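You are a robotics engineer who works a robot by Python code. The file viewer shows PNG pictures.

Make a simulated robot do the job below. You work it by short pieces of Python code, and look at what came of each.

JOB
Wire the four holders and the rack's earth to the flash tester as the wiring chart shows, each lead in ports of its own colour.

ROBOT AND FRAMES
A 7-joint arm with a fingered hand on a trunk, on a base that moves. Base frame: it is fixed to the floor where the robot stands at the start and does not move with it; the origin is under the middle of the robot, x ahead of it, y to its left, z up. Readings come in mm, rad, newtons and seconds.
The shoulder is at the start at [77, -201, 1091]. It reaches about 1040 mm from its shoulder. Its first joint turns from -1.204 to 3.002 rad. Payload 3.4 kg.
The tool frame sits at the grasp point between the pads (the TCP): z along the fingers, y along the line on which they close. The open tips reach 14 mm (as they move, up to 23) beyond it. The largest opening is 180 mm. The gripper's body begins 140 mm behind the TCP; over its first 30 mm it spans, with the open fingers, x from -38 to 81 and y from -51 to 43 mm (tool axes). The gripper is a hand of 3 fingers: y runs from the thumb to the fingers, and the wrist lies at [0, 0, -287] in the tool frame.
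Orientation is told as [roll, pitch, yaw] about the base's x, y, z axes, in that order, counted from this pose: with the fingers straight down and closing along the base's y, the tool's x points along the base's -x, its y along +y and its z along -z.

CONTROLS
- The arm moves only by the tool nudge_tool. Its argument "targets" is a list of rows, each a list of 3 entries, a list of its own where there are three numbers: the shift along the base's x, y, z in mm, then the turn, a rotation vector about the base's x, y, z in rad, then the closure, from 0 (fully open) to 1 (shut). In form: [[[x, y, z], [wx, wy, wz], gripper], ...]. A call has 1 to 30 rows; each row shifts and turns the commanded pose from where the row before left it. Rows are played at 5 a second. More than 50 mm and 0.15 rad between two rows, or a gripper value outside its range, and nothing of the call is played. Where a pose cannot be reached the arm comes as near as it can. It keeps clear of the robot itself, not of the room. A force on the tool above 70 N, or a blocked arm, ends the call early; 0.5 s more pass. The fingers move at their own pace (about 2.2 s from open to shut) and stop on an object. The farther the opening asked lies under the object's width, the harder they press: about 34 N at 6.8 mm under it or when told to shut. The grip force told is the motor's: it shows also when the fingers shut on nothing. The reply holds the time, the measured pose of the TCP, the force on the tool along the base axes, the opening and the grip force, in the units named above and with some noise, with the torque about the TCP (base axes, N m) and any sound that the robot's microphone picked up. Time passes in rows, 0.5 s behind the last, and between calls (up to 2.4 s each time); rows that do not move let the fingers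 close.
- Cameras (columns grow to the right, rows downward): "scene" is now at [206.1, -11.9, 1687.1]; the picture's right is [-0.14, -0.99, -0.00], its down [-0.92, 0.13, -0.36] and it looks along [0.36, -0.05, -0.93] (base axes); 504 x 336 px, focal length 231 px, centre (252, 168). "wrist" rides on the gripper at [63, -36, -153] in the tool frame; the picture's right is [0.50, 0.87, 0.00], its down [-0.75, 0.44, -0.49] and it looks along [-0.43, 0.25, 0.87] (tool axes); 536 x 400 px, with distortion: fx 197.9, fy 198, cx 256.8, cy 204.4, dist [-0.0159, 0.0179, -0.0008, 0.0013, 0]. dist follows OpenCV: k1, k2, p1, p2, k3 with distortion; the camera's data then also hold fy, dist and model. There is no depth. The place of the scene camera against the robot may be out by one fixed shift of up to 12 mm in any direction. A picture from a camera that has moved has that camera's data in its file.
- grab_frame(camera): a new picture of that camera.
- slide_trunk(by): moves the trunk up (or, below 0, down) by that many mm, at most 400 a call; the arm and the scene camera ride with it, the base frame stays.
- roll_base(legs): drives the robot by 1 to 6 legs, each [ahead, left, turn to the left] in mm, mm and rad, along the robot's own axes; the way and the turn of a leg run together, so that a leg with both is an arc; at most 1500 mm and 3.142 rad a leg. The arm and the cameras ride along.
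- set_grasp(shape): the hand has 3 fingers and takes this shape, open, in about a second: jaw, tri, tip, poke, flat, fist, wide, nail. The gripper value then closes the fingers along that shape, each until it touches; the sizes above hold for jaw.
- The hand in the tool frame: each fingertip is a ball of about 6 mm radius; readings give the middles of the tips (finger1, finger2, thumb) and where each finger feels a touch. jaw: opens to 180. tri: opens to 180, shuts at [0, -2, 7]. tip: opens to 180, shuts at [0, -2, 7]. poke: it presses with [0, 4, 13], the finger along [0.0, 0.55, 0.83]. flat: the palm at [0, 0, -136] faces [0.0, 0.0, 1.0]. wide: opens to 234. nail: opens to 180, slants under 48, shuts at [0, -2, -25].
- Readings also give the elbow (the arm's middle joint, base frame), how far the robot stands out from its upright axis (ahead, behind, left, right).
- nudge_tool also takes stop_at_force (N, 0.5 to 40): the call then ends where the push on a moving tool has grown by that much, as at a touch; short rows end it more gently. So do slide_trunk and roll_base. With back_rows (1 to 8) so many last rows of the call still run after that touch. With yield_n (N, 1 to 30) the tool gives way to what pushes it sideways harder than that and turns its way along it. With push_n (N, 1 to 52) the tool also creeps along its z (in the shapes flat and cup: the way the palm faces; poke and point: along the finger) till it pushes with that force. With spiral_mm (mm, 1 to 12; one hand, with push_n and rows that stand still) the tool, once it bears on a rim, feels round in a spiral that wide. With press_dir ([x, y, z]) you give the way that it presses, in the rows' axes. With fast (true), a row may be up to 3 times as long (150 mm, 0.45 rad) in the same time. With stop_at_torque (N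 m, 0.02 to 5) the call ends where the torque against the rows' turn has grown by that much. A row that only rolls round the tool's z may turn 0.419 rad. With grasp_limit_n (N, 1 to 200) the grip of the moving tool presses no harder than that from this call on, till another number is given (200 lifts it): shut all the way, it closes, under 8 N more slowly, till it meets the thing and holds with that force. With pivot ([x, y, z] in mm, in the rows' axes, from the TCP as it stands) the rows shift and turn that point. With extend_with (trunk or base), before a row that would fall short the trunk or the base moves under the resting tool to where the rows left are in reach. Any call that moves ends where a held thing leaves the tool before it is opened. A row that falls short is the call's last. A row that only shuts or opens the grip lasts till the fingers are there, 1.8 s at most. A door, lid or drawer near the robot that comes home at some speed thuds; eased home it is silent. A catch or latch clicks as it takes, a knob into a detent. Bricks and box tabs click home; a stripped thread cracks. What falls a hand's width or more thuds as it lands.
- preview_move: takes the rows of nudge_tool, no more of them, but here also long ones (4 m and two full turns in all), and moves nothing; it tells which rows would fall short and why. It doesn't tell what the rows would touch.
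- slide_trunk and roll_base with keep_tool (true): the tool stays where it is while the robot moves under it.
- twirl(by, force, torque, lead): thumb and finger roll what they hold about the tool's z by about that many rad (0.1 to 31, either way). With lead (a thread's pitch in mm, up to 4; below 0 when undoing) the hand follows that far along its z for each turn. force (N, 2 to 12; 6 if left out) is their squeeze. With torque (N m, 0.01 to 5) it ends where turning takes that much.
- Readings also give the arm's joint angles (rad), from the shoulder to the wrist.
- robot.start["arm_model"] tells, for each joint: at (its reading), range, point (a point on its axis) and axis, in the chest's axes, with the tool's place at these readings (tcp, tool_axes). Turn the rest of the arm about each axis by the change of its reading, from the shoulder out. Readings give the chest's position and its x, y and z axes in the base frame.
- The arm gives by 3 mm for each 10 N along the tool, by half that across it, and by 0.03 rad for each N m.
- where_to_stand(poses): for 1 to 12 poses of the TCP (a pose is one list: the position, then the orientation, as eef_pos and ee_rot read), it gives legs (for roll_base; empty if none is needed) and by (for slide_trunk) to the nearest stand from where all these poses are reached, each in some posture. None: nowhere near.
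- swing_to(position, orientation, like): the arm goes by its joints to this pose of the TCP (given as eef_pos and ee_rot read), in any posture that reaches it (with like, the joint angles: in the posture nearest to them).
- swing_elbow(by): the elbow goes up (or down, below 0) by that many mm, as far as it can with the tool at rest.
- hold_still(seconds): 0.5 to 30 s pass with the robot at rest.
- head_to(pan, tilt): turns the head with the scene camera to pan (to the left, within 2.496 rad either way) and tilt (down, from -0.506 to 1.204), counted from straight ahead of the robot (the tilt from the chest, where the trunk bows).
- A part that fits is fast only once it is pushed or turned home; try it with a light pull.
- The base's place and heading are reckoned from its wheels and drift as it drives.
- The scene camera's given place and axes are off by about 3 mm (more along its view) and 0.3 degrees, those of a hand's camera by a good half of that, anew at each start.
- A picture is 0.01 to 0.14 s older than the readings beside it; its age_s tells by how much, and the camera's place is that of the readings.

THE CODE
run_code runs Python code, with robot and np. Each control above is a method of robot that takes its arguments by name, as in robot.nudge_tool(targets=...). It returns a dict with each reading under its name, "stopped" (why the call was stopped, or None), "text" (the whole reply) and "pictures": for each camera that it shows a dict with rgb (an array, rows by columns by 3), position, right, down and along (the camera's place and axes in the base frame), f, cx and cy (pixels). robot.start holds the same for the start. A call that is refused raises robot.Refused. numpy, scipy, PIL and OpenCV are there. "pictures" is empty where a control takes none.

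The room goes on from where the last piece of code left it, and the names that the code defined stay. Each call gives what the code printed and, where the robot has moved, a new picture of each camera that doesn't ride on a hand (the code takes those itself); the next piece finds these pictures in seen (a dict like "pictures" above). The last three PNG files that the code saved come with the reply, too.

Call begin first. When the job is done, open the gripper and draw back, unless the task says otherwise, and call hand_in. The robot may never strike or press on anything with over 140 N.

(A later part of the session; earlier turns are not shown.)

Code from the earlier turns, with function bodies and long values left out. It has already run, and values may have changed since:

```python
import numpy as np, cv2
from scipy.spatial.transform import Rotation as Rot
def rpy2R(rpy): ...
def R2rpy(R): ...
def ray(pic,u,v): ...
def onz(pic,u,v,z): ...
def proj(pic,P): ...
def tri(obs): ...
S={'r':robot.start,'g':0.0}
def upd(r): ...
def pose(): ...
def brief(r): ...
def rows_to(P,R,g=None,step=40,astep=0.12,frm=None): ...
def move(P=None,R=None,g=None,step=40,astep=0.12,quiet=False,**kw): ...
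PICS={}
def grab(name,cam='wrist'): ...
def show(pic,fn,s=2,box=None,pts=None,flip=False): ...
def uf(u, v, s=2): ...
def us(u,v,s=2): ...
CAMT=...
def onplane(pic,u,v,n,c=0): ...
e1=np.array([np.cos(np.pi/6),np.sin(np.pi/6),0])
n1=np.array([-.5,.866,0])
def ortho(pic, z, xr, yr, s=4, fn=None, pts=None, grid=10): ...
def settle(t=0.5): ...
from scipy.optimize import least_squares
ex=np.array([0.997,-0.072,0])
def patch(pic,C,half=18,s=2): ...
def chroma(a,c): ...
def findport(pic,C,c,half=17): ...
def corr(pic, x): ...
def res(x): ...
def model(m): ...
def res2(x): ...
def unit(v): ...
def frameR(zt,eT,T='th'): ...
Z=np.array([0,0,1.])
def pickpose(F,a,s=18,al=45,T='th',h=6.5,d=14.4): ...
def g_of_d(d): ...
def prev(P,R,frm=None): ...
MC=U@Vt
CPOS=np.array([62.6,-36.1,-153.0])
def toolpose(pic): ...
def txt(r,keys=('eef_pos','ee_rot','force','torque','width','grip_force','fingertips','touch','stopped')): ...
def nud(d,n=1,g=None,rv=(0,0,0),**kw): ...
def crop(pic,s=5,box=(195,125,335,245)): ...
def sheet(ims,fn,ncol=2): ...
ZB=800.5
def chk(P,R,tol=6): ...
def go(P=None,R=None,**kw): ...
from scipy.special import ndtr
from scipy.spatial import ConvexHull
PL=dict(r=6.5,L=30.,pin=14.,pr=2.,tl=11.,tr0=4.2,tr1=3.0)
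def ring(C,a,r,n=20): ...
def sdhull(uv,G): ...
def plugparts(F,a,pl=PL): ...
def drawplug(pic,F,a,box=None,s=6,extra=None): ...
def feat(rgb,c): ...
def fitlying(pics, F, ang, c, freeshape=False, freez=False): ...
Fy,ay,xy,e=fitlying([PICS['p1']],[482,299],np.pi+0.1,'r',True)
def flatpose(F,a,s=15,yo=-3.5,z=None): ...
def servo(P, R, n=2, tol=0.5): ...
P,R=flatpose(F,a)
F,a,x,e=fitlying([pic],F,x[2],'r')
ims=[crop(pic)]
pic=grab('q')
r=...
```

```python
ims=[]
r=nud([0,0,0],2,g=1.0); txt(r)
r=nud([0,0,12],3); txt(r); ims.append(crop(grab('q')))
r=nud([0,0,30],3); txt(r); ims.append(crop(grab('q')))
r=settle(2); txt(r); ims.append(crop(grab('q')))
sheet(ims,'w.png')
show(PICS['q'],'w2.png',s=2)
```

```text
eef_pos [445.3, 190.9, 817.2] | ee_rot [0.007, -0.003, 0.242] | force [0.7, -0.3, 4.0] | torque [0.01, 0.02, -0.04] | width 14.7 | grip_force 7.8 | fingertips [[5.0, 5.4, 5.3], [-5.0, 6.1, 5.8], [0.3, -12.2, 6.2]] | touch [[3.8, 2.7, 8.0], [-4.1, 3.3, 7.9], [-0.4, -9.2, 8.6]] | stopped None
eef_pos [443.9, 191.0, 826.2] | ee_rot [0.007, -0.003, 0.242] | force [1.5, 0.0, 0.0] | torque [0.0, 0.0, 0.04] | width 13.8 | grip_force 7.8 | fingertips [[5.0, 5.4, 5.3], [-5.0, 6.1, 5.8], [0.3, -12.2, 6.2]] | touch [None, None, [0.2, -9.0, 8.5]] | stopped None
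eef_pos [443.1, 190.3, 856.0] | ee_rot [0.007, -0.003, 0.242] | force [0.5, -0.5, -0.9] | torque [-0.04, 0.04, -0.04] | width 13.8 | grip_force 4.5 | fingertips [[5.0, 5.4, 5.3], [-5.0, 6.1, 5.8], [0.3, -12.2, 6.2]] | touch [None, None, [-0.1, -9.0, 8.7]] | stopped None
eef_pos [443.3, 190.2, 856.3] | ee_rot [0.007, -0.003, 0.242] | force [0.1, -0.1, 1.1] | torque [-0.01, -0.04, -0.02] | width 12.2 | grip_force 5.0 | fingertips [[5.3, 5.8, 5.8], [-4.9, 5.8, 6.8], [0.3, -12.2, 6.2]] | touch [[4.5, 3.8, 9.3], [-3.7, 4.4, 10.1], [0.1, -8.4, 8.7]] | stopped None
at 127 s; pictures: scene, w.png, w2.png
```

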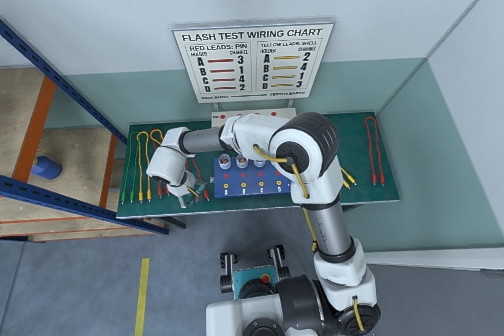

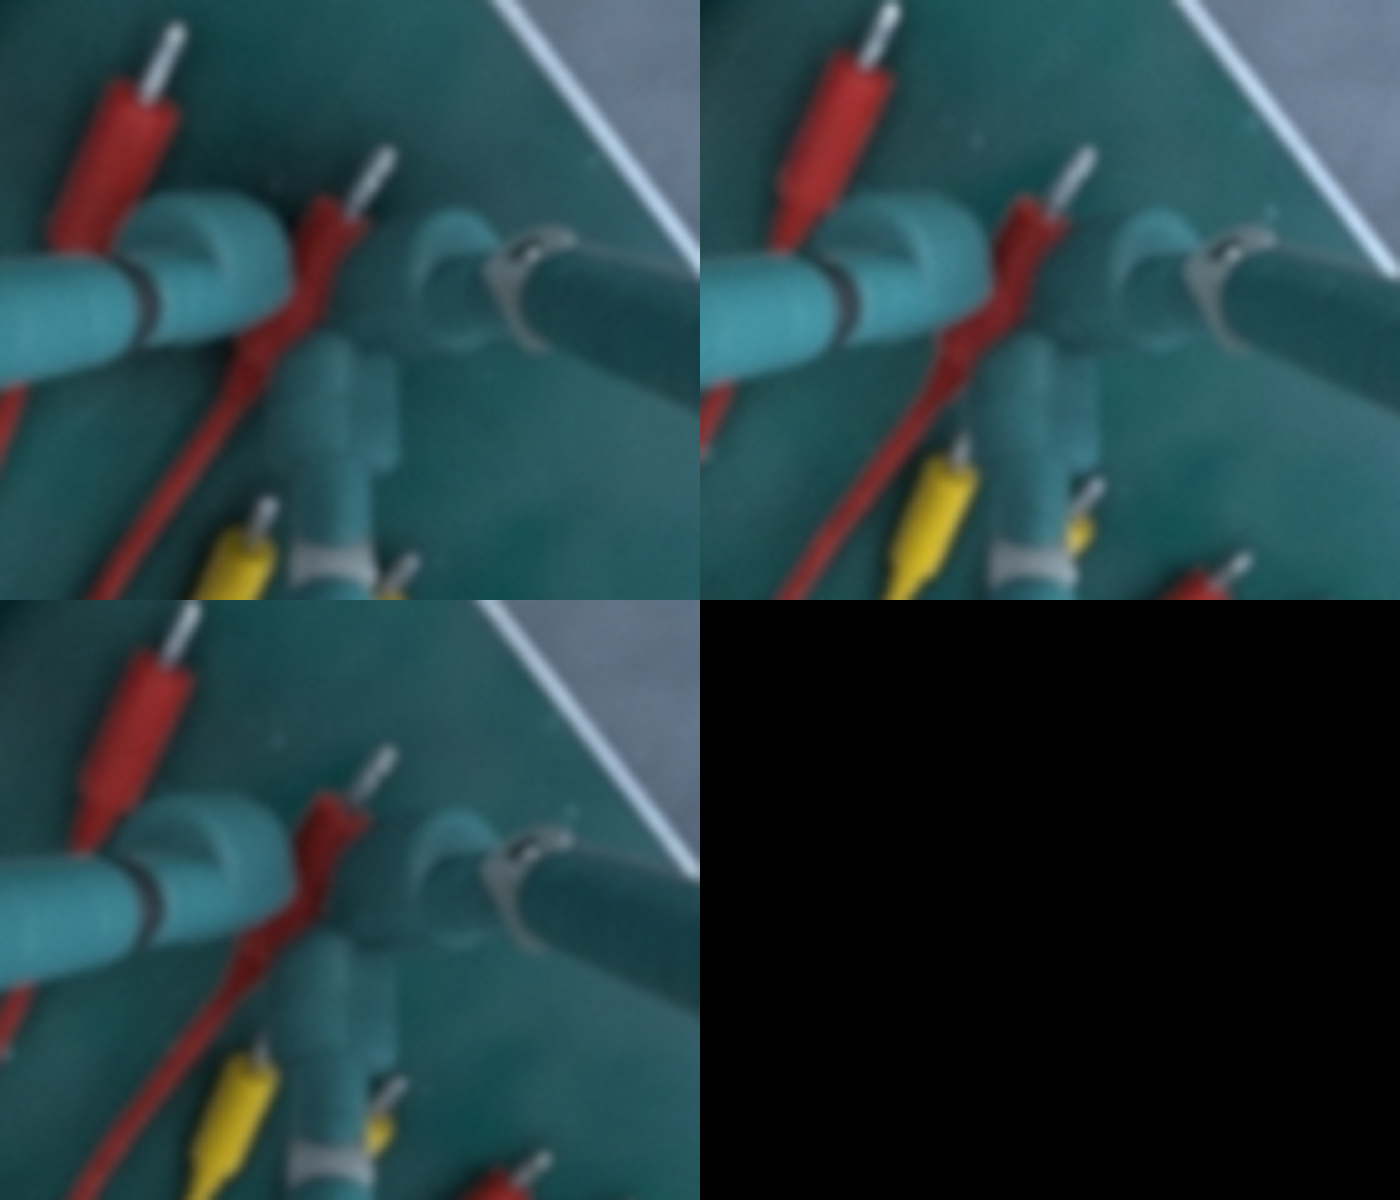

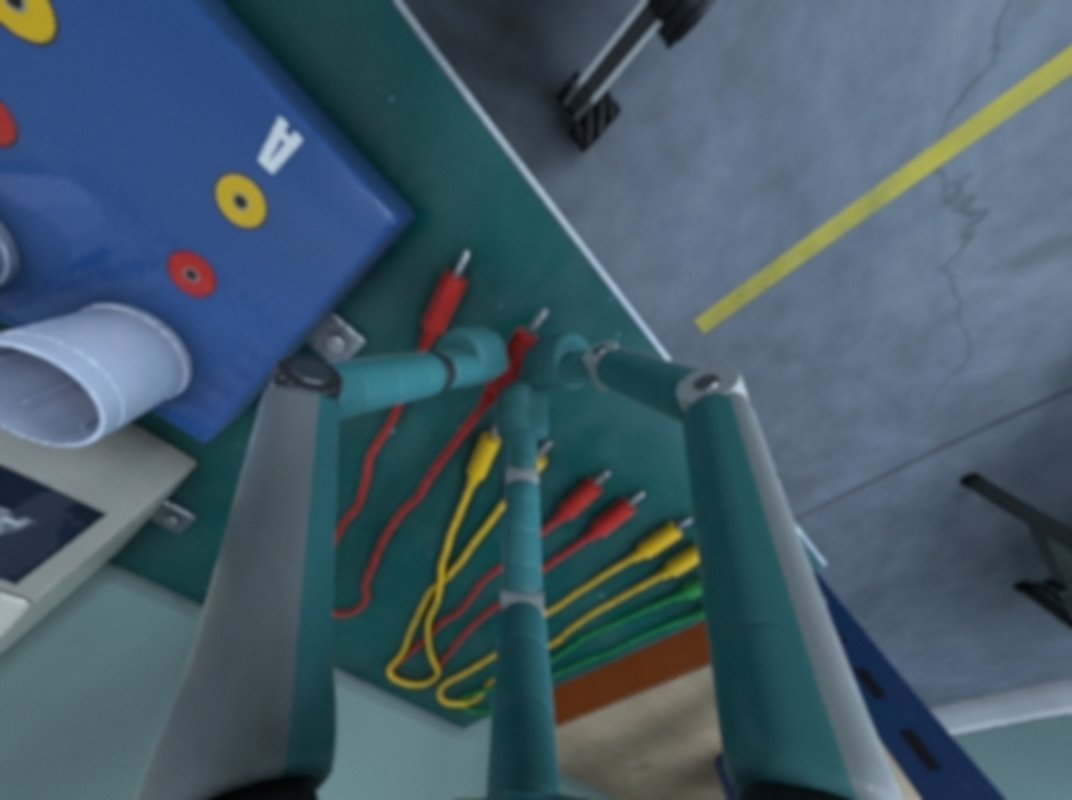

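```python
CAMT.update(position=CPOS,right=MC[:,0],down=MC[:,1],along=MC[:,2])
def campic(pic):
    q=dict(CAMT); q['rgb']=pic['rgb']; return q
for z in (9,11,13):
    t=onplane(CAMT,272.6,153.8,[0,0,1],z); b=onplane(CAMT,265,167.4,[0,0,1],z); r_=onplane(CAMT,244.5,197.5,[0,0,1],z); print(z,t,b,r_)
def leanR(yaw,beta):
    # yaw: heading of the upright hand; beta: lean toward tool +x (the pin's side)
    Rb=rpy2R([0,0,yaw]); return Rb@Rot.from_rotvec([0,-beta,0]).as_matrix()
Rl=leanR(0.24,np.radians(60)); print(Rl)
print(prev([450,190,850],Rl))
for yaw in (0.0,0.5,0.8):
    print(yaw,prev([450,190,850],leanR(yaw,np.radians(60))))
```

```text
9 [31.289 -2.633  9.   ] [18.23  -2.024  9.   ] [-15.876  -3.463   9.   ]
11 [30.902 -2.22  11.   ] [17.683 -1.603 11.   ] [-16.845  -3.061  11.   ]
13 [30.516 -1.807 13.   ] [17.135 -1.182 13.   ] [-17.813  -2.658  13.   ]
[[-0.486 -0.238  0.841]
 [-0.119  0.971  0.206]
 [-0.866  0.    -0.5  ]]
would fall short: row 1 (row 1: joint 6, 7 at its end (1 is at the shoulder); short by 3.0 mm and 0.454 rad; another posture of the arm reaches the last pose; with extend_with the robot looks for a place from which the rows are in reach)
fingertips at the last pose, as now bent (base frame): [[453.0, 197.0, 843.0], [458.0, 198.0, 851.0], [460.0, 180.0, 847.0]]
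0.0 would fall short: row 1 (row 1: joint 2, 7 at its end (1 is at the shoulder); short by 6.0 mm and 0.611 rad; another posture of the arm reaches the last pose; with extend_with the robot looks for a place from which the rows are in reach)
fingertips at the last pose, as now bent (base frame): [[455.0, 196.0, 843.0], [460.0, 196.0, 851.0], [457.0, 178.0, 847.0]]
0.5 every row is in reach
fingertips at the last pose, as now bent (base frame): [[451.0, 197.0, 843.0], [456.0, 199.0, 851.0], [462.0, 182.0, 847.0]]
0.8 every row is in reach
fingertips at the last pose, as now bent (base frame): [[449.0, 196.0, 843.0], [453.0, 200.0, 851.0], [464.0, 186.0, 847.0]]
at 127 s; pictures: scene
```

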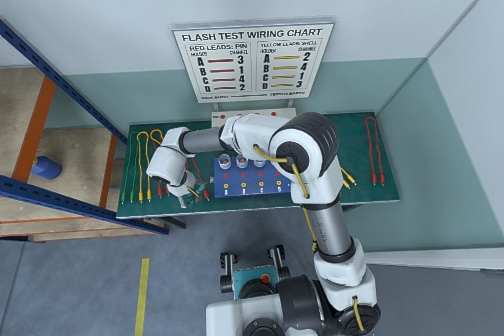

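```python
YAW=0.7
go([445,225,870],rpy2R([0,0,YAW]))
ims=[]
for b in (30,60):
    r=go([440,230,865],leanR(YAW,np.radians(b)),astep=0.1); txt(r); print(r['joint angles'],r['elbow'])
    ims.append(crop(grab('q')))
sheet(ims,'w.png'); show(PICS['q'],'w2.png',s=2,flip=True)
```

```text
eef_pos [440.7, 229.6, 862.9] | ee_rot [-0.002, -0.519, 0.691] | force [-0.9, -0.6, -1.0] | torque [0.0, -0.01, 0.02] | width 0.1 | grip_force 11.9 | fingertips [[5.1, 2.9, 6.8], [-2.9, 2.7, 8.5], [0.2, -3.7, 6.8]] | touch None | stopped None
[2.747, -0.218, -2.196, 1.929, -1.295, 0.436, 2.848] [302.6, -93.6, 1384.6]
eef_pos [441.1, 229.6, 867.4] | ee_rot [0.007, -1.048, 0.7] | force [0.0, -0.2, -0.3] | torque [-0.01, -0.01, -0.03] | width 0.1 | grip_force 11.9 | fingertips [[5.1, 2.9, 6.8], [-2.9, 2.7, 8.5], [0.2, -3.7, 6.8]] | touch None | stopped None
[1.328, 0.161, -1.349, 2.358, -2.819, 1.627, 2.71] [430.0, -231.9, 932.0]
at 135 s; pictures: scene, w.png, w2.png
```

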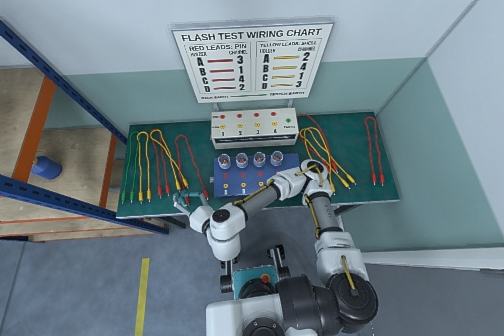

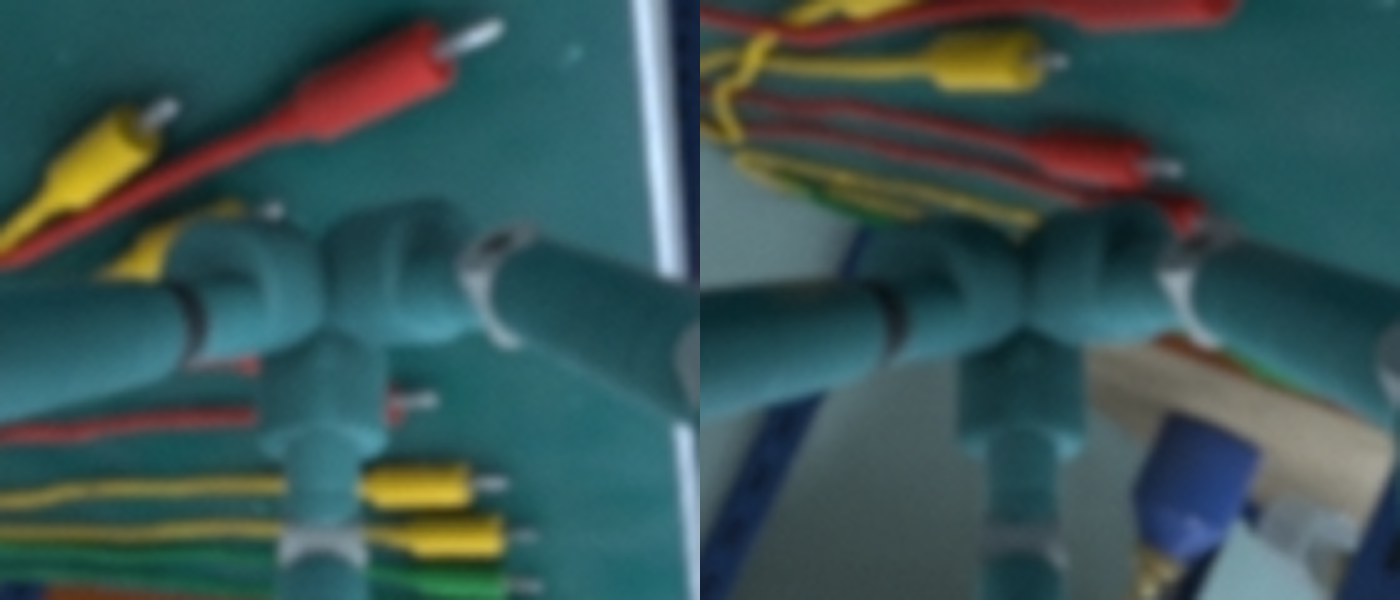

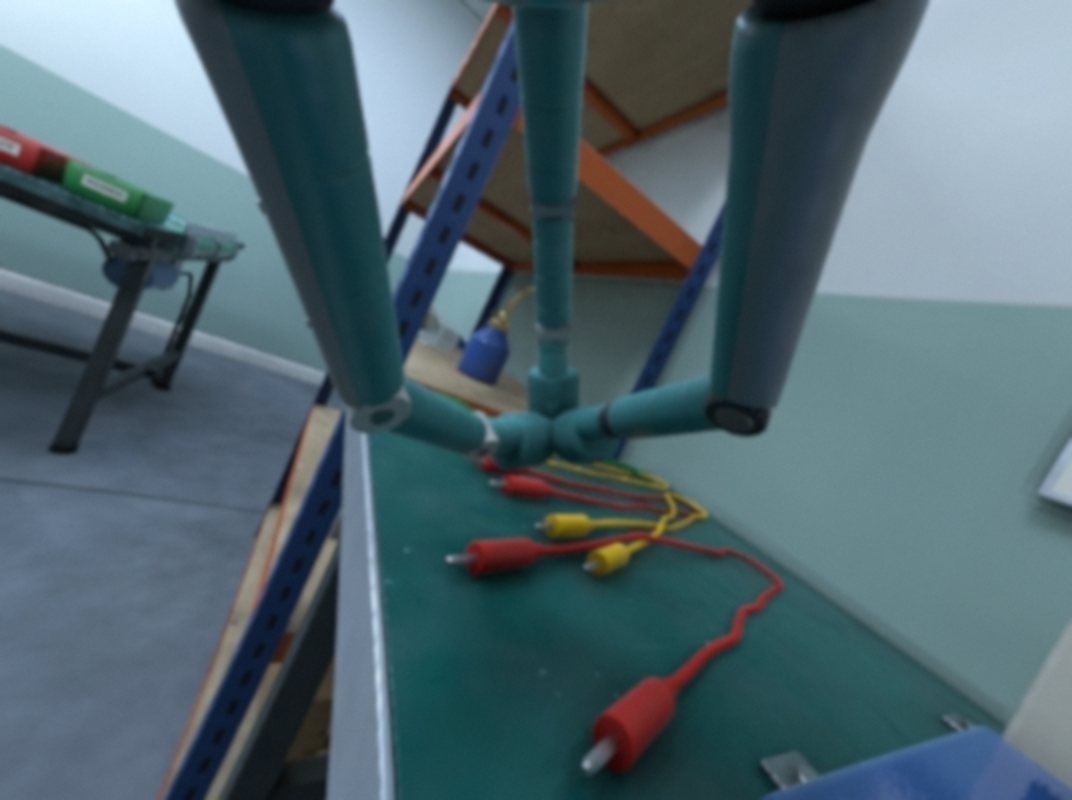

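```python
AM=robot.start['arm_model']
AP=np.array(AM['point']);AA=np.array(AM['axis']);AA/=np.linalg.norm(AA,axis=1)[:,None];Q0=np.array(AM['at']);QR=np.array(AM['range'])
TA=np.array(AM['tool_axes']).T
def chest(r=None):
    r=r or S['r']; return np.array(r['chest position']),np.array(r['chest axes']).T
def fk(q,ch=None):
    c,C=chest() if ch is None else ch
    R=C.copy();t=c.copy();pts=[];axs=[]
    for i in range(7):
        pts.append(R@AP[i]+t);axs.append(R@AA[i])
        Ri=Rot.from_rotvec(AA[i]*(q[i]-Q0[i])).as_matrix()
        t=t+R@(AP[i]-Ri@AP[i]);R=R@Ri
    return R@np.array(AM['tcp'])+t,R@TA,np.array(pts),np.array(axs)
q=np.array(S['r']['joint angles']);o=fk(q);print(o[0],S['r']['eef_pos'],R2rpy(o[1]),S['r']['ee_rot']);print(o[2],S['r']['elbow'])
r=move([440,230,960],g=g_of_d(30))
r=upd(robot.slide_trunk(by=120,keep_tool=True)); txt(r); print(r['joint angles'],r['elbow'])
r=move([440,230,960],leanR(0.7,0.5)); print(r['joint angles'],r['elbow'])
r=move([440,230,960],leanR(0.7,0.0)); print(r['joint angles'],r['elbow'])
print(r['text'])
```

```text
[437.658 231.736 869.041] [441.1, 229.6, 867.4] [-0.001 -1.051  0.707] [0.007, -1.048, 0.7]
[[  77.655 -125.894 1088.59 ]
 [  77.609 -200.895 1088.557]
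 [ 180.799 -219.399 1040.345]
 [ 429.272 -231.628  932.033]
 [ 401.696 -123.208  969.851]
 [ 247.944   70.062 1011.678]
 [ 284.301  101.003  984.382]] [430.0, -231.9, 932.0]
t 135.9 pos [440.5, 229.2, 959.9] rot [0.009, -1.047, 0.702] F [0.3, -0.6, 0.3] T [0.0, 0.01, -0.02] w 48.1 gf 0.1 stop None
eef_pos [441.1, 229.4, 958.9] | ee_rot [0.009, -1.049, 0.7] | force [-0.8, 0.7, 0.2] | torque [-0.02, -0.01, 0.0] | width 48.1 | grip_force 0.1 | fingertips [[26.8, 15.0, 7.2], [-26.1, 14.6, 7.9], [0.1, -30.4, 6.3]] | touch None | stopped None
[1.197, 0.236, -1.395, 2.265, -2.833, 1.456, 2.704] [388.4, -260.7, 1053.9]
t 139.7 pos [439.0, 229.8, 961.1] rot [-0.007, -0.502, 0.706] F [-0.6, 0.0, -0.2] T [0.03, 0.01, 0.0] w 48.5 gf 0.1 stop None
[1.337, 0.049, -1.225, 1.862, -2.204, 1.677, 2.48] [411.5, -185.5, 1109.6]
t 141.3 pos [440.4, 230.6, 960.1] rot [0.004, 0.004, 0.7] F [0.3, 0.1, 0.4] T [-0.02, -0.01, -0.01] w 48.5 gf 0.0 stop None
[1.531, -0.133, -1.344, 1.297, -1.73, 1.772, 2.274] [411.0, -119.6, 1180.9]
time: 141.3
eef_pos: [440.4, 230.6, 960.1]
ee_rot: [0.004, 0.004, 0.7]
force: [0.3, 0.1, 0.4]
torque: [-0.02, -0.01, -0.01]
width: 48.5
grip_force: 0.0
shape: jaw
fingertips: [[26.8, 15.0, 7.2], [-26.1, 14.6, 7.9], [0.1, -30.4, 6.3]]
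joint angles: [1.531, -0.133, -1.344, 1.297, -1.73, 1.772, 2.274]
elbow: [411.0, -119.6, 1180.9]
joints allow a turn about the tool's z of: [0.698, -5.236]
trunk travel left (down, up): [-319.0, 224.0]
robot x, y, heading: [-0.5, -0.1, 0.004]
stands out: [551.0, 256.0, 304.0, 268.0]
chest position: [20.9, -0.2, 1211.3]
chest axes: [[0.9982, 0.0, -0.0605], [0.0, 1.0, 0.0005], [0.0605, -0.0005, 0.9982]]
head pan, tilt: [-0.136, 1.201]
at 141 s; pictures: scene
```

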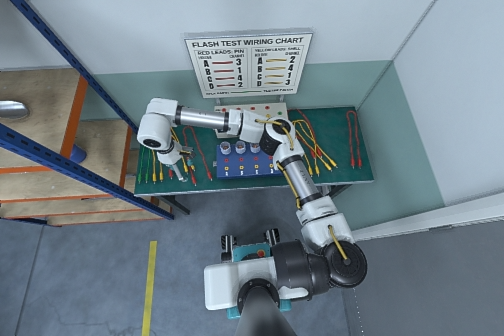

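```python
p0=robot.start['pictures']['scene']
for n,uv in [('shelf post foot',(503,695)),('bench leg L',(553,678)),('bench leg R',(980,655)),('wheelL',(680,758)),('wheelR',(835,735)),('wall skirt a',(1170,790)),('wall skirt b',(1512,805)),('skirt c',(1010,690))]:
    print(n,onz(p0,*us(*uv,3),0))
for n,uv in [('FL',(350,652)),('BL',(388,375)),('FR',(1197,597))]: print(n,onz(p0,*us(*uv,3),800))
for n,uv in [('chartBL',(465,463)),('chartTL',(330,100)),('chartTR',(1138,62))]: print(n,onplane(PICS['s1'],105+us(*uv,5)[0],10+us(*uv,5)[1],ex,ex@np.array([785,100,0])))
def ik(P,R,q0,ch=None,mid=0.02,it=150):
    q=np.array(q0,float); qm=QR.mean(1);hw=(QR[:,1]-QR[:,0])/2
    for i in range(it):
        p,Rr,pts,axs=fk(q,ch)
        e=np.concatenate([(P-p)/300,Rot.from_matrix(R@Rr.T).as_rotvec()])
        J=np.vstack([np.cross(axs,p-pts).T/300,axs.T])
        Ji=J.T@np.linalg.inv(J@J.T+1e-3*np.eye(6))
        u=(q-qm)/hw
        dq=Ji@e+(np.eye(7)-Ji@J)@(-mid*10*u**5)
        dq*=min(1,0.3/np.abs(dq).max()); q=np.clip(q+dq,QR[:,0],QR[:,1])
    return q,np.linalg.norm(e),pts[3]
c0,C0=chest()
for bx,by in [(0,0),(100,200),(100,350),(0,350)]:
    ch=(c0+[bx,by,0],C0); print('base',bx,by)
    for nm,P,R in [('flat',[450,200,815],leanR(0.2,0)),('away50',[450,200,815],leanR(0.2,-0.87)),('tow45',[450,200,850],leanR(0.2,0.78)),('T1r0',[740,50,920],leanR(0.2,0)),('T1r45',[740,50,920],leanR(0.2,0.78)),('T4r0',[725,-150,920],leanR(0.0,0)),('Dy0',[456,-135,860],leanR(0,0)),('Dy45',[456,-135,860],leanR(0,0.78))]:
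        q,e,el=ik(np.array(P,float),R,[2.3,0.2,-2,1.6,-0.6,1,2],ch); print('  ',nm,q.round(2),round(e,3),el.round())
```

```text
shelf post foot [454.389 561.68    0.   ]
bench leg L [477.666 443.497   0.   ]
bench leg R [ 391.558 -576.124   -0.   ]
wheelL [258.226 161.42    0.   ]
wheelR [ 259.058 -198.426    0.   ]
wall skirt a [  40.369 -923.974    0.   ]
wall skirt b [  -93.469 -1668.588     0.   ]
skirt c [ 302.126 -625.81     0.   ]
FL [416.516 481.731 800.   ]
BL [822.332 455.285 800.   ]
FR [ 337.833 -607.194  800.   ]
chartBL [786.444 120.001 945.289]
chartTL [ 786.643  122.756 1251.453]
chartTR [ 755.704 -305.665 1250.348]
base 0 0
   flat [ 1.51 -0.04 -1.71  1.32 -1.65  1.41  2.75] 0.0 [ 416. -150. 1161.]
   away50 [ 1.54 -0.34 -2.57  0.4   0.05  1.86  1.93] 0.586 [ 370.  -33. 1110.]
   tow45 [ 1.34  0.   -1.98  2.12  0.41 -1.74  0.45] 0.0 [ 402. -171. 1090.]
   T1r0 [ 1.62 -0.24 -1.47  0.03 -1.67  1.56  1.63] 0.01 [ 405.  -84. 1211.]
   T1r45 [ 1.35  0.39 -1.29  1.52 -2.45  1.22  2.51] 0.0 [ 392. -316. 1118.]
   T4r0 [ 1.66  0.37 -1.68  0.75 -1.48  1.53  1.94] 0.0 [ 406. -310. 1220.]
   Dy0 [ 1.56  0.83 -1.65  1.9  -1.66  1.46  2.65] 0.0 [ 318. -462. 1189.]
   Dy45 [ 0.38  0.8  -0.62  2.51 -2.86  1.67  2.54] 0.058 [ 150. -463.  953.]
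base 100 200
   flat [ 1.33  0.5  -1.55  2.04 -1.86  1.58  2.91] 0.0 [ 474. -156. 1108.]
   away50 [ 1.48  0.2  -2.03  1.2  -0.94  1.71  2.27] 0.0 [ 512.  -49. 1139.]
   tow45 [-0.33  0.07 -0.99  2.51 -0.73 -1.51 -1.14] 0.008 [  6.   0. 847.]
   T1r0 [ 1.71  0.59 -1.72  1.22 -1.47  1.49  2.  ] 0.0 [ 473. -186. 1233.]
   T1r45 [ 0.92  0.89 -0.83  2.01 -2.4   1.27  2.28] 0.0 [ 347. -284. 1059.]
   T4r0 [ 1.68  0.92 -1.67  1.21 -1.52  1.53  1.86] 0.0 [ 395. -285. 1221.]
   Dy0 [ 1.16  1.48 -1.27  2.14 -1.69  1.46  2.23] 0.0 [ 199. -379. 1191.]
   Dy45 [ 2.03  2.22 -2.31  2.51 -2.45  0.88  2.17] 0.148 [ -52. -320. 1108.]
base 100 350
   flat [ 1.29  0.96 -1.5   2.2  -1.85  1.51  2.61] 0.0 [ 369. -147. 1131.]
   away50 [ 1.51  0.53 -2.04  1.38 -1.07  1.75  2.15] 0.0 [ 478.  -19. 1155.]
   tow45 [-0.6   0.41  0.18  2.51 -2.76  1.32  1.72] 0.537 [-52.  -8. 914.]
   T1r0 [ 1.68  0.82 -1.68  1.19 -1.51  1.52  1.74] 0.0 [ 421. -109. 1224.]
   T1r45 [ 1.    1.27 -1.    1.9  -2.08  0.88  2.06] 0.0 [ 260. -209. 1144.]
   T4r0 [ 1.65  1.01 -1.63  0.93 -1.54  1.55  1.5 ] 0.0 [ 368. -157. 1214.]
   Dy0 [ 0.81  1.72 -1.02  1.88 -1.54  1.29  1.76] 0.0 [ 127. -233. 1245.]
   Dy45 [ 1.31  2.14 -1.84  2.19 -1.93  0.26  1.8 ] 0.0 [ -39. -189. 1261.]
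base 0 350
   flat [ 1.42  0.87 -1.6   1.9  -1.75  1.44  2.42] 0.0 [ 304. -121. 1155.]
   away50 [ 1.49  0.34 -2.05  0.91 -1.07  1.91  1.89] 0.0 [ 403.   49. 1145.]
   tow45 [-0.05  0.68 -0.12  2.51 -2.72  1.43  2.02] 0.025 [ 35. -88. 908.]
   T1r0 [ 1.64  0.51 -1.64  0.58 -1.51  1.55  1.44] 0.0 [ 388.   -8. 1214.]
   T1r45 [ 1.25  1.07 -1.23  1.55 -1.98  0.82  1.91] 0.0 [ 236. -173. 1144.]
   T4r0 [ 1.63  0.46 -1.45  0.03 -1.69  1.55  1.02] 0.198 [ 396.    9. 1215.]
   Dy0 [ 1.26  1.44 -1.32  1.61 -1.62  1.45  1.73] 0.0 [ 114. -227. 1190.]
   Dy45 [ 1.29  1.88 -1.68  2.05 -2.04  0.4   2.04] 0.0 [ -46. -225. 1236.]
at 141 s; pictures: none, as the robot has not moved
```

```python
r=upd(robot.roll_base(legs=[[100,200,0]],keep_tool=True)); print(r['text'])
r=upd(robot.swing_elbow(by=150)); print(r['joint angles'],r['elbow'])
r=go([470,180,930],rpy2R([0,0,0.2]),g=0.3); r=settle(); print(r['joint angles'],r['elbow'])
pic=grab('v'); show(pic,'w.png',s=2)
ortho(pic,806,(390,640),(80,340),s=4,fn='o.png',grid=20);
```

```text
time: 146.4
eef_pos: [443.3, 225.6, 960.7]
ee_rot: [0.007, -0.001, 0.693]
force: [-0.4, -0.1, 0.2]
torque: [-0.02, -0.01, 0.03]
width: 48.5
grip_force: 0.1
shape: jaw
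fingertips: [[26.8, 15.0, 7.2], [-26.1, 14.6, 7.9], [0.1, -30.4, 6.3]]
joint angles: [1.454, 0.354, -1.29, 2.051, -1.616, 1.838, 2.538]
elbow: [506.0, -109.2, 1154.7]
trunk travel left (down, up): [-319.0, 224.0]
robot x, y, heading: [105.4, 198.2, -0.005]
stands out: [483.0, 287.0, 256.0, 378.0]
chest position: [122.6, 194.7, 1212.2]
chest axes: [[0.9982, -0.0057, -0.0601], [0.0058, 1.0, 0.0025], [0.0601, -0.0028, 0.9982]]
head pan, tilt: [-0.136, 1.201]
[1.911, 0.384, -1.737, 2.054, -1.365, 1.4, 2.503] [494.0, -116.0, 1302.0]
[1.888, 0.51, -1.819, 2.068, -1.431, 1.361, 2.882] [478.3, -168.1, 1287.1]
at 150 s; pictures: scene, w.png, o.png
```

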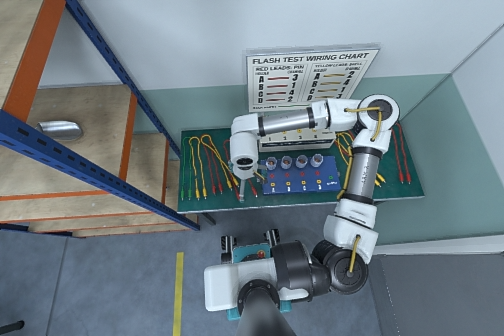

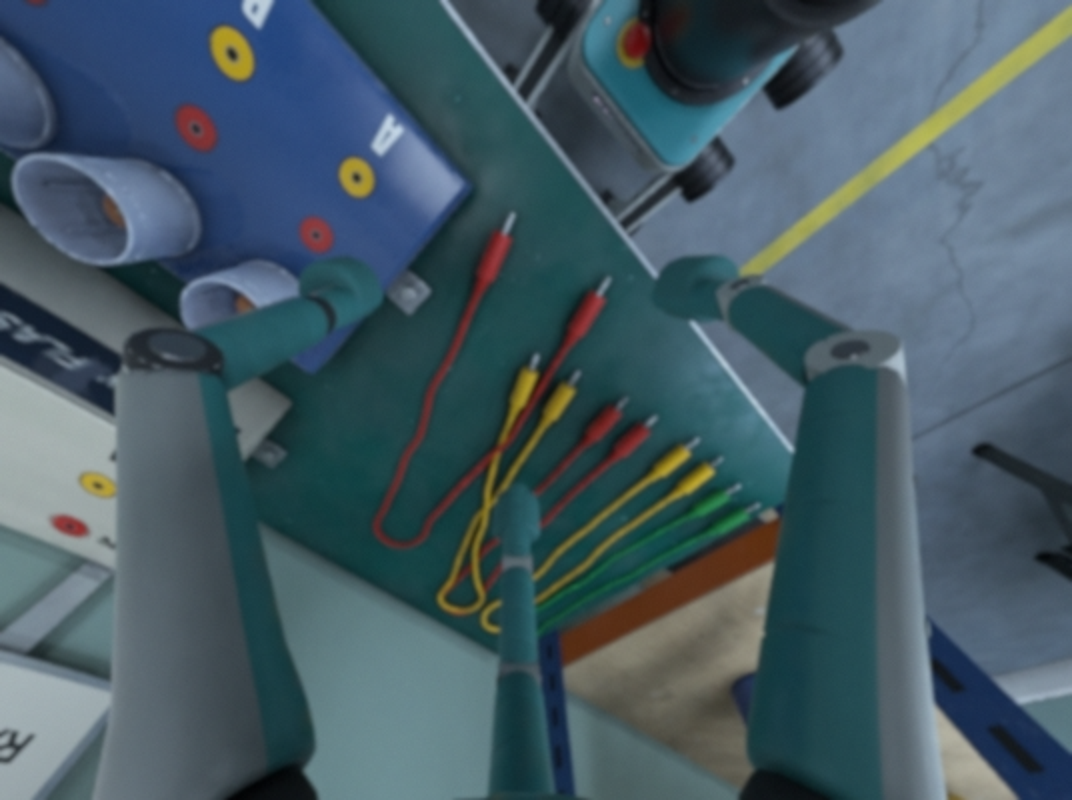

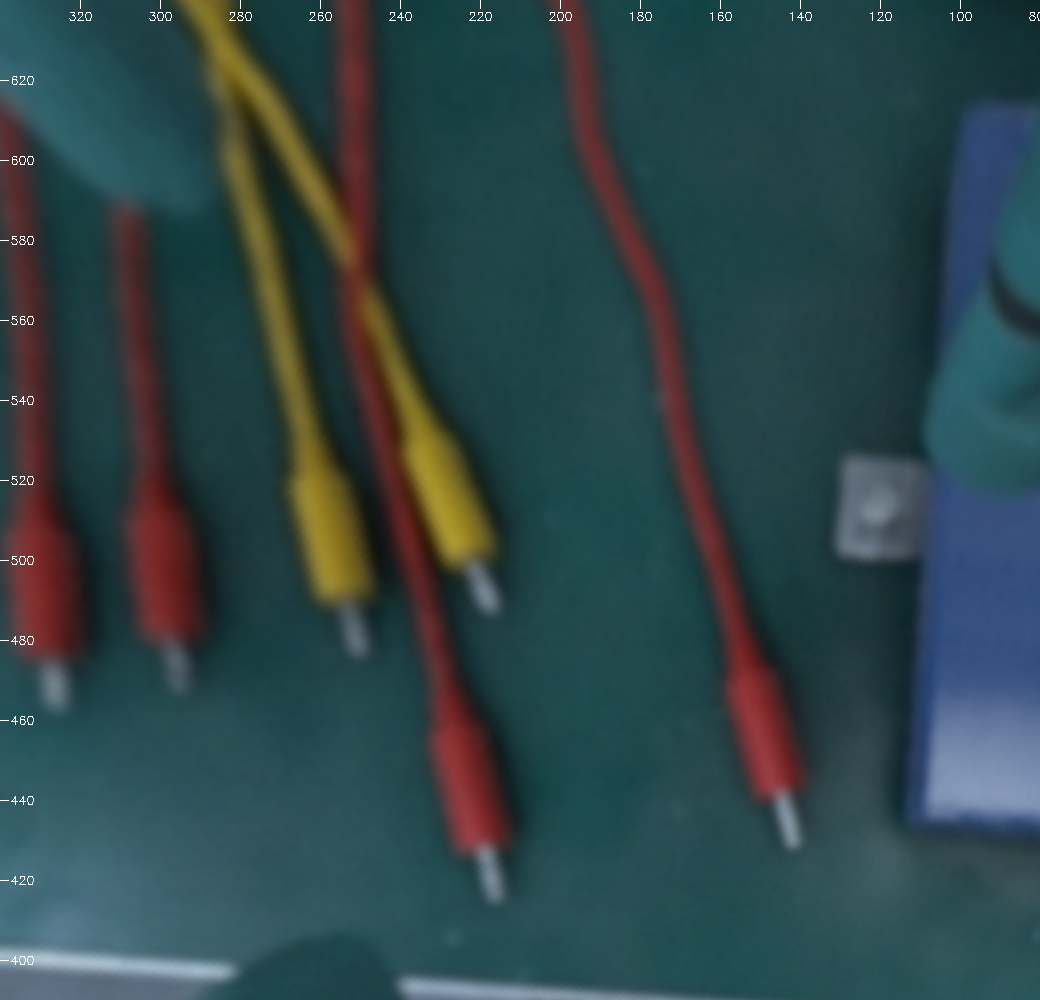

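```python
def approach(F,ang,c,d0=19,s=15):
    F,a,x,e=fitlying([grab('v')],F,ang,c); print('far fit',x[:3],round(e,2))
    P,R=flatpose(F,a,s)
    go(P+[0,0,35],R,g=g_of_d(24))
    pic=grab('v'); F,a,x,e=fitlying([pic],F,x[2],c); print('near fit',x[:3],round(e,2))
    P,R=flatpose(F,a,s); ims=[drawplug(pic,F,a)]
    nud([0,0,-15],2,g=g_of_d(d0))
    pic=servo(P+[0,0,5],R); print('err',toolpose(pic)[0]-P)
    r=nud([0,0,-9],12,stop_at_force=3); txt(r)
    pic=grab('q'); print('err',toolpose(pic)[0]-P); ims.append(drawplug(pic,F,a))
    return F,a,ims
F,a,ims=approach([428.5,218.5],np.pi+0.23,'r')
r=nud([0,0,0],2,g=1.0,grasp_limit_n=4); txt(r)
r=settle(1); txt(r)
ims.append(drawplug(grab('q'),F,a))
sheet(ims,'w.png',3); print(r['joint angles'],r['elbow'])
```

```text
far fit [428.274 218.801   3.373] 0.35
near fit [428.74  218.598   3.377] 0.33
err [-1.163  0.17   4.465]
eef_pos [440.2, 226.0, 814.9] | ee_rot [-0.007, 0.001, 0.236] | force [-0.3, 0.5, -0.5] | torque [0.02, -0.03, 0.03] | width 25.7 | grip_force 0.1 | fingertips [[16.6, 8.8, 6.6], [-17.6, 9.7, 6.8], [-0.3, -19.2, 6.7]] | touch None | stopped stopped in row 11: the force on the tool changed by as much as was asked; the commanded pose now lies on the row's line, as far along as the tool got
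err [-0.065  0.289 -0.127]
eef_pos [440.3, 226.1, 815.0] | ee_rot [-0.007, -0.001, 0.236] | force [0.1, 0.2, -0.4] | torque [-0.04, -0.03, 0.01] | width 13.2 | grip_force 3.8 | fingertips [[9.4, 5.8, 5.6], [-6.3, 6.3, 7.7], [0.0, -15.6, 6.5]] | touch [[7.8, 1.1, 7.0], [-7.3, 0.9, 8.5], [-0.2, -9.8, 7.6]] | stopped None
eef_pos [440.3, 226.0, 815.1] | ee_rot [-0.007, 0.001, 0.236] | force [0.1, 0.5, -0.4] | torque [-0.02, -0.02, 0.01] | width 12.4 | grip_force 3.3 | fingertips [[7.2, 6.1, 6.2], [-6.0, 5.7, 7.1], [0.5, -14.5, 7.3]] | touch [[7.0, 2.3, 7.6], [-6.0, 1.1, 6.5], [0.6, -10.1, 8.3]] | stopped None
[1.58, 0.353, -1.82, 2.011, -1.731, 1.36, 3.009] [506.9, -108.7, 1188.5]
at 159 s; pictures: scene, w.png
```

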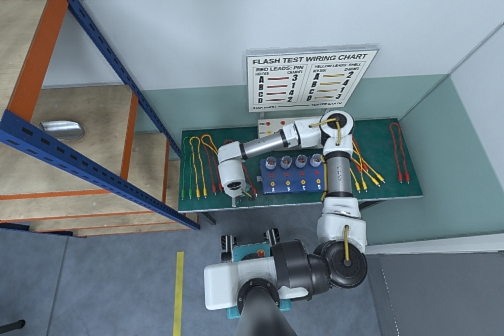

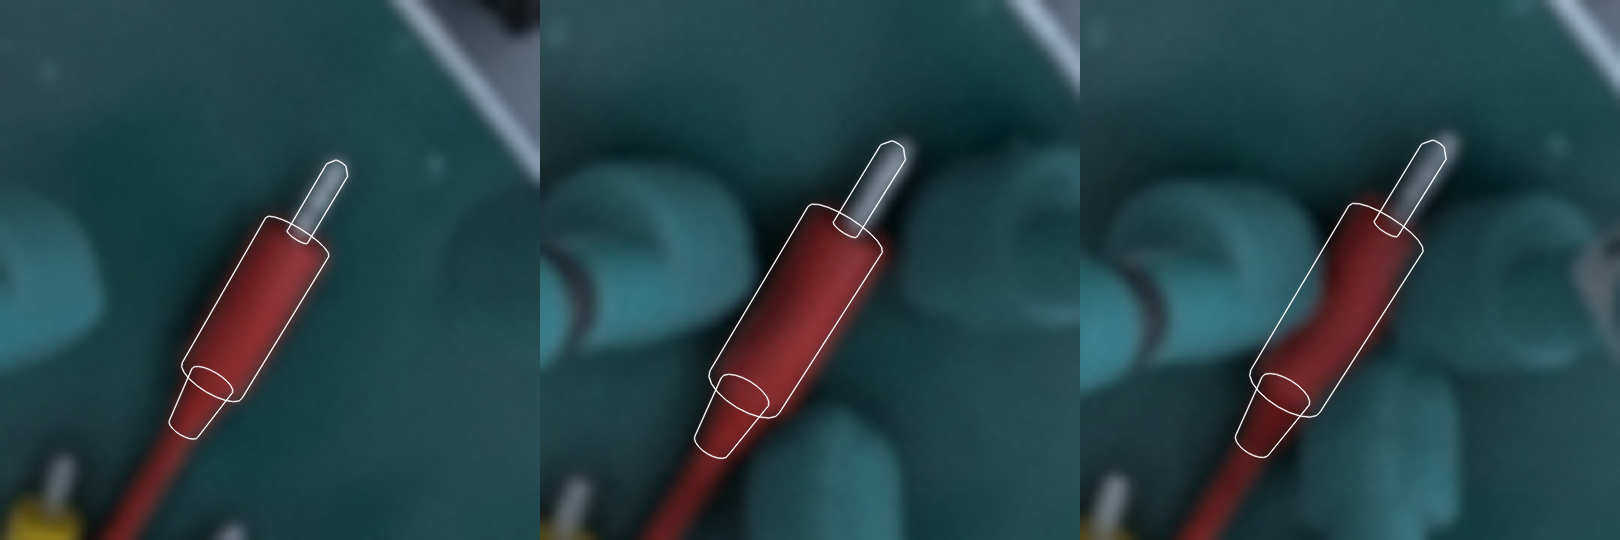

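```python
def pivot_move(piv_t,rv,shift=(0,0,0),n=2,**kw):
    P,R=pose(); pv=R@np.array(piv_t,float)
    rows=[[(np.array(shift,float)/n).tolist(),(np.array(rv,float)/n).tolist(),float(S['g'])]]*n
    return upd(robot.nudge_tool(targets=rows,pivot=pv.tolist(),**kw))
def ts(r):
    f=lambda L: None if L is None else [None if x is None else [round(v) for v in x] for x in L]
    print('F',r['force'],'w',r['width'],'gf',r['grip_force'],'tips',f(r['fingertips']),'touch',r.get('touch'),r['stopped'] or '')
ims=[]; PIV=[0,-3.5,9]
yax=pose()[1][:,1]
for k,dz in enumerate([0.3,0.5,0.7,0.9,1.2]):
    r=pivot_move(PIV,yax*np.radians(10),[0,0,dz]); ts(r)
    pic=grab(f'roll{k}'); p_,R_=toolpose(pic); print('   pivot',p_+R_@PIV); ims.append(crop(pic,4))
    if r['stopped'] or r['width']<6: break
sheet(ims,'w.png',3); print(r['joint angles'],r['elbow'],r['ee_rot'])
```

```text
F [-1.2, -0.3, -0.2] w 12.0 gf 4.2 tips [[7, 6, 6], [-5, 6, 7], [0, -14, 7]] touch [[6.3, 1.9, 7.4], [-5.3, 2.4, 6.4], [0.0, -10.0, 7.7]] 
   pivot [444.375 223.432 807.159]
F [0.3, 0.1, 0.6] w 11.9 gf 4.0 tips [[7, 6, 6], [-5, 6, 7], [0, -14, 7]] touch [[4.9, 1.6, 7.8], [-3.9, 2.6, 7.2], [0.2, -10.1, 8.2]] 
   pivot [444.199 223.079 805.922]
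F [-1.2, 0.5, 1.4] w 12.0 gf 3.9 tips [[7, 5, 6], [-3, 7, 6], [0, -14, 7]] touch [[4.1, 3.0, 8.1], [-3.7, 1.1, 7.6], [-0.5, -9.7, 7.6]] 
   pivot [444.391 221.793 806.336]
F [-0.1, -0.4, -0.9] w 12.1 gf 4.2 tips [[6, 6, 6], [-5, 6, 6], [0, -14, 7]] touch [[4.7, 2.8, 10.0], [-4.0, 1.9, 6.9], [-1.2, -9.7, 8.6]] 
   pivot [444.2   223.434 809.299]
F [-1.2, -0.2, 2.3] w 11.8 gf 3.9 tips [[7, 2, 5], [-4, 6, 6], [0, -12, 7]] touch [None, [-3.9, 2.0, 7.3], [-2.0, -9.1, 8.2]] 
   pivot [442.961 223.63  811.301]
[1.356, 0.134, -1.826, 1.127, -1.093, 1.829, 2.344] [506.0, -25.6, 1099.0] [0.001, 0.873, 0.238]
at 164 s; pictures: scene, w.png
```

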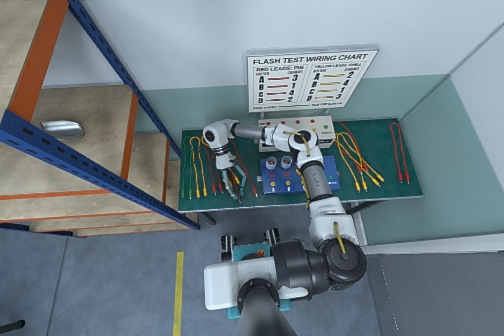

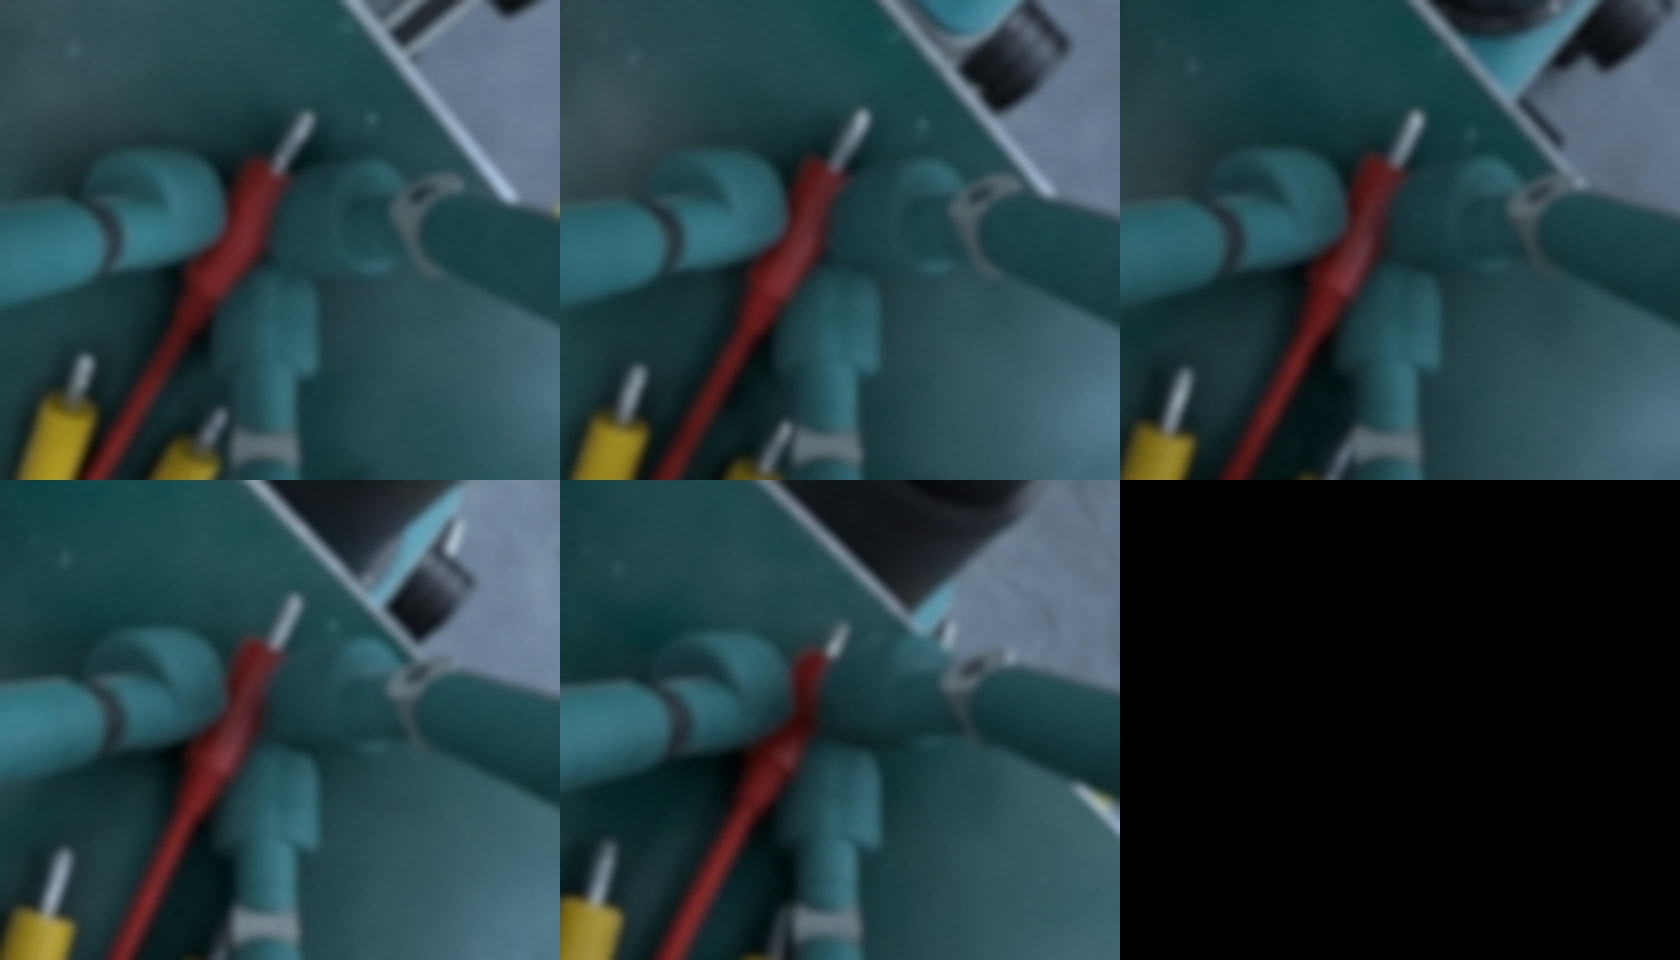

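```python
ims=[]
for dz in (0,4,6,10,10,0):
    r=nud([0,0,dz],2) if dz else settle(1.5); ts(r); ims.append(crop(grab('q'),4))
    if r['stopped'] or r['width']<6: break
sheet(ims,'w.png',3)
sc=grab('sc','scene'); c=proj(sc,pose()[0])[0].astype(int); show(sc,'s.png',s=10,box=(c[0]-30,c[1]-30,c[0]+30,c[1]+30))
```

```text
F [1.3, 0.1, 2.4] w 9.9 gf 3.9 tips [[6, 2, 5], [-3, 7, 6], [0, -12, 7]] touch [None, [-3.5, 2.3, 7.0], [-2.9, -8.6, 7.7]] 
F [-0.4, -0.4, 1.3] w 9.9 gf 2.6 tips [[8, 3, 5], [-4, 5, 6], [0, -10, 6]] touch [None, [-2.1, 2.2, 9.6], [-3.9, -8.4, 9.7]] 
F [-1.4, -0.4, 0.3] w 0.1 gf 3.2 tips [[6, 3, 8], [-4, 3, 8], [0, -8, 8]] touch None stopped in row 2: the held thing left the tool; the commanded pose is now the measured one
at 169 s; pictures: scene, w.png, s.png
```

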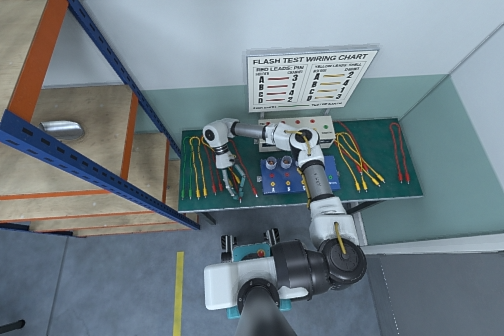

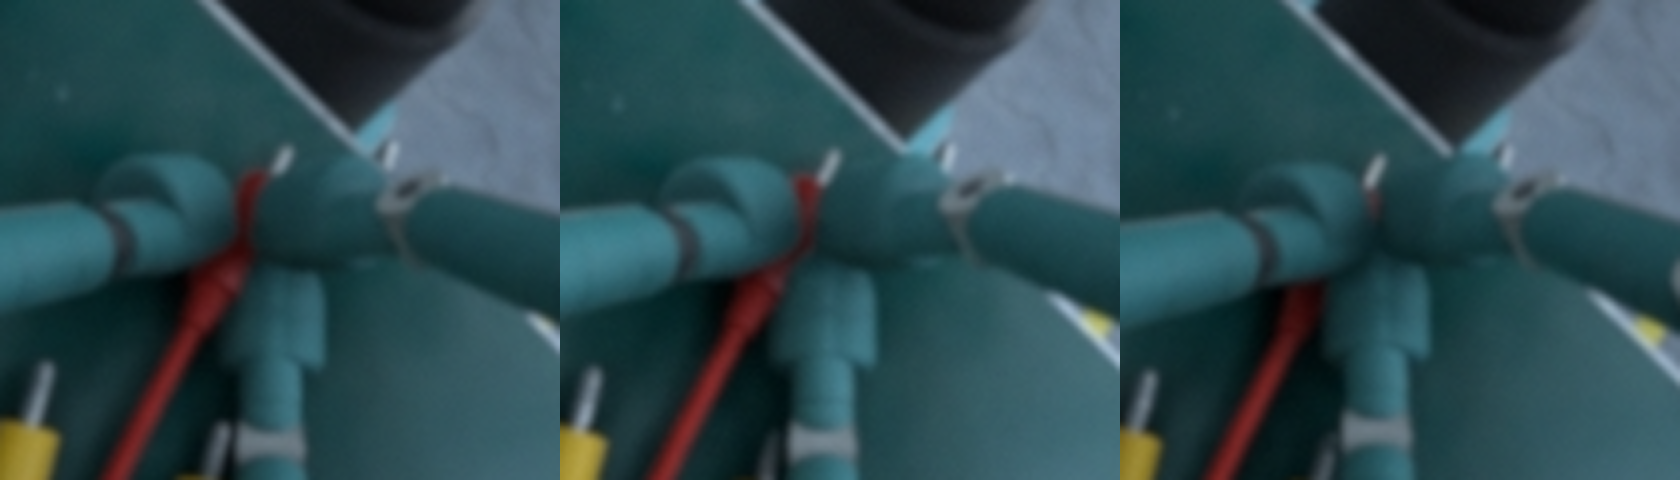

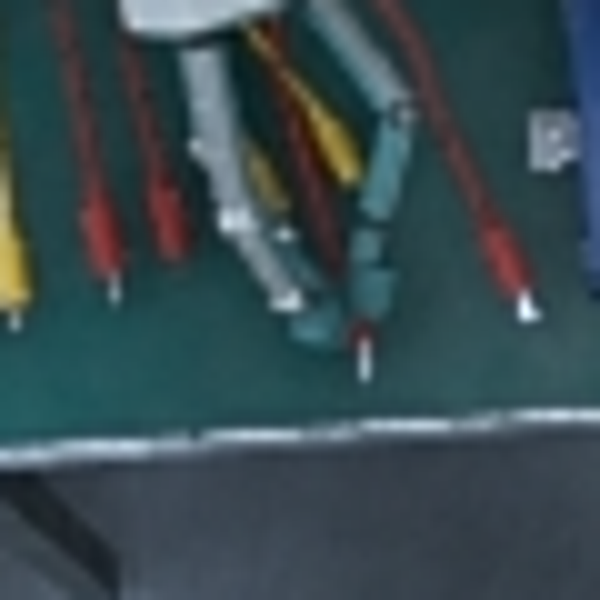

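```python
nud([0,0,25],2,g=g_of_d(24))
go([447,222,870],rpy2R([0,0,0.3]))
for nm,g,uvs in [('nail0.9',0.9,[(109,222),(209,228),(263,203)]),('nail0.7',0.7,[(80,225),(185,232),(243,225)])]:
    for uv in uvs:
        Q=onplane(CAMT,535-uv[0],399-uv[1],n1); print(nm,round(Q@e1),round(Q[2]))
r=upd(robot.set_grasp(shape='nail')); S['g']=0
r=nud([0,0,0],2,g=g_of_d(24)); ts(r)
pic=grab('v')
ortho(pic,806,(390,520),(130,290),s=5,fn='o.png',grid=20); print(r['joint angles'],r['elbow'])
```

```text
nail0.9 82 -75
nail0.9 54 -27
nail0.9 13 -24
nail0.7 89 -80
nail0.7 66 -37
nail0.7 33 -5
F [0.1, 0.0, 0.2] w 35.7 gf 0.1 tips [[22, 14, -24], [-20, 11, -25], [0, -25, -26]] touch None 
[1.71, 0.37, -1.803, 2.033, -1.592, 1.36, 2.923] [508.4, -115.7, 1237.3]
at 176 s; pictures: scene, o.png
```

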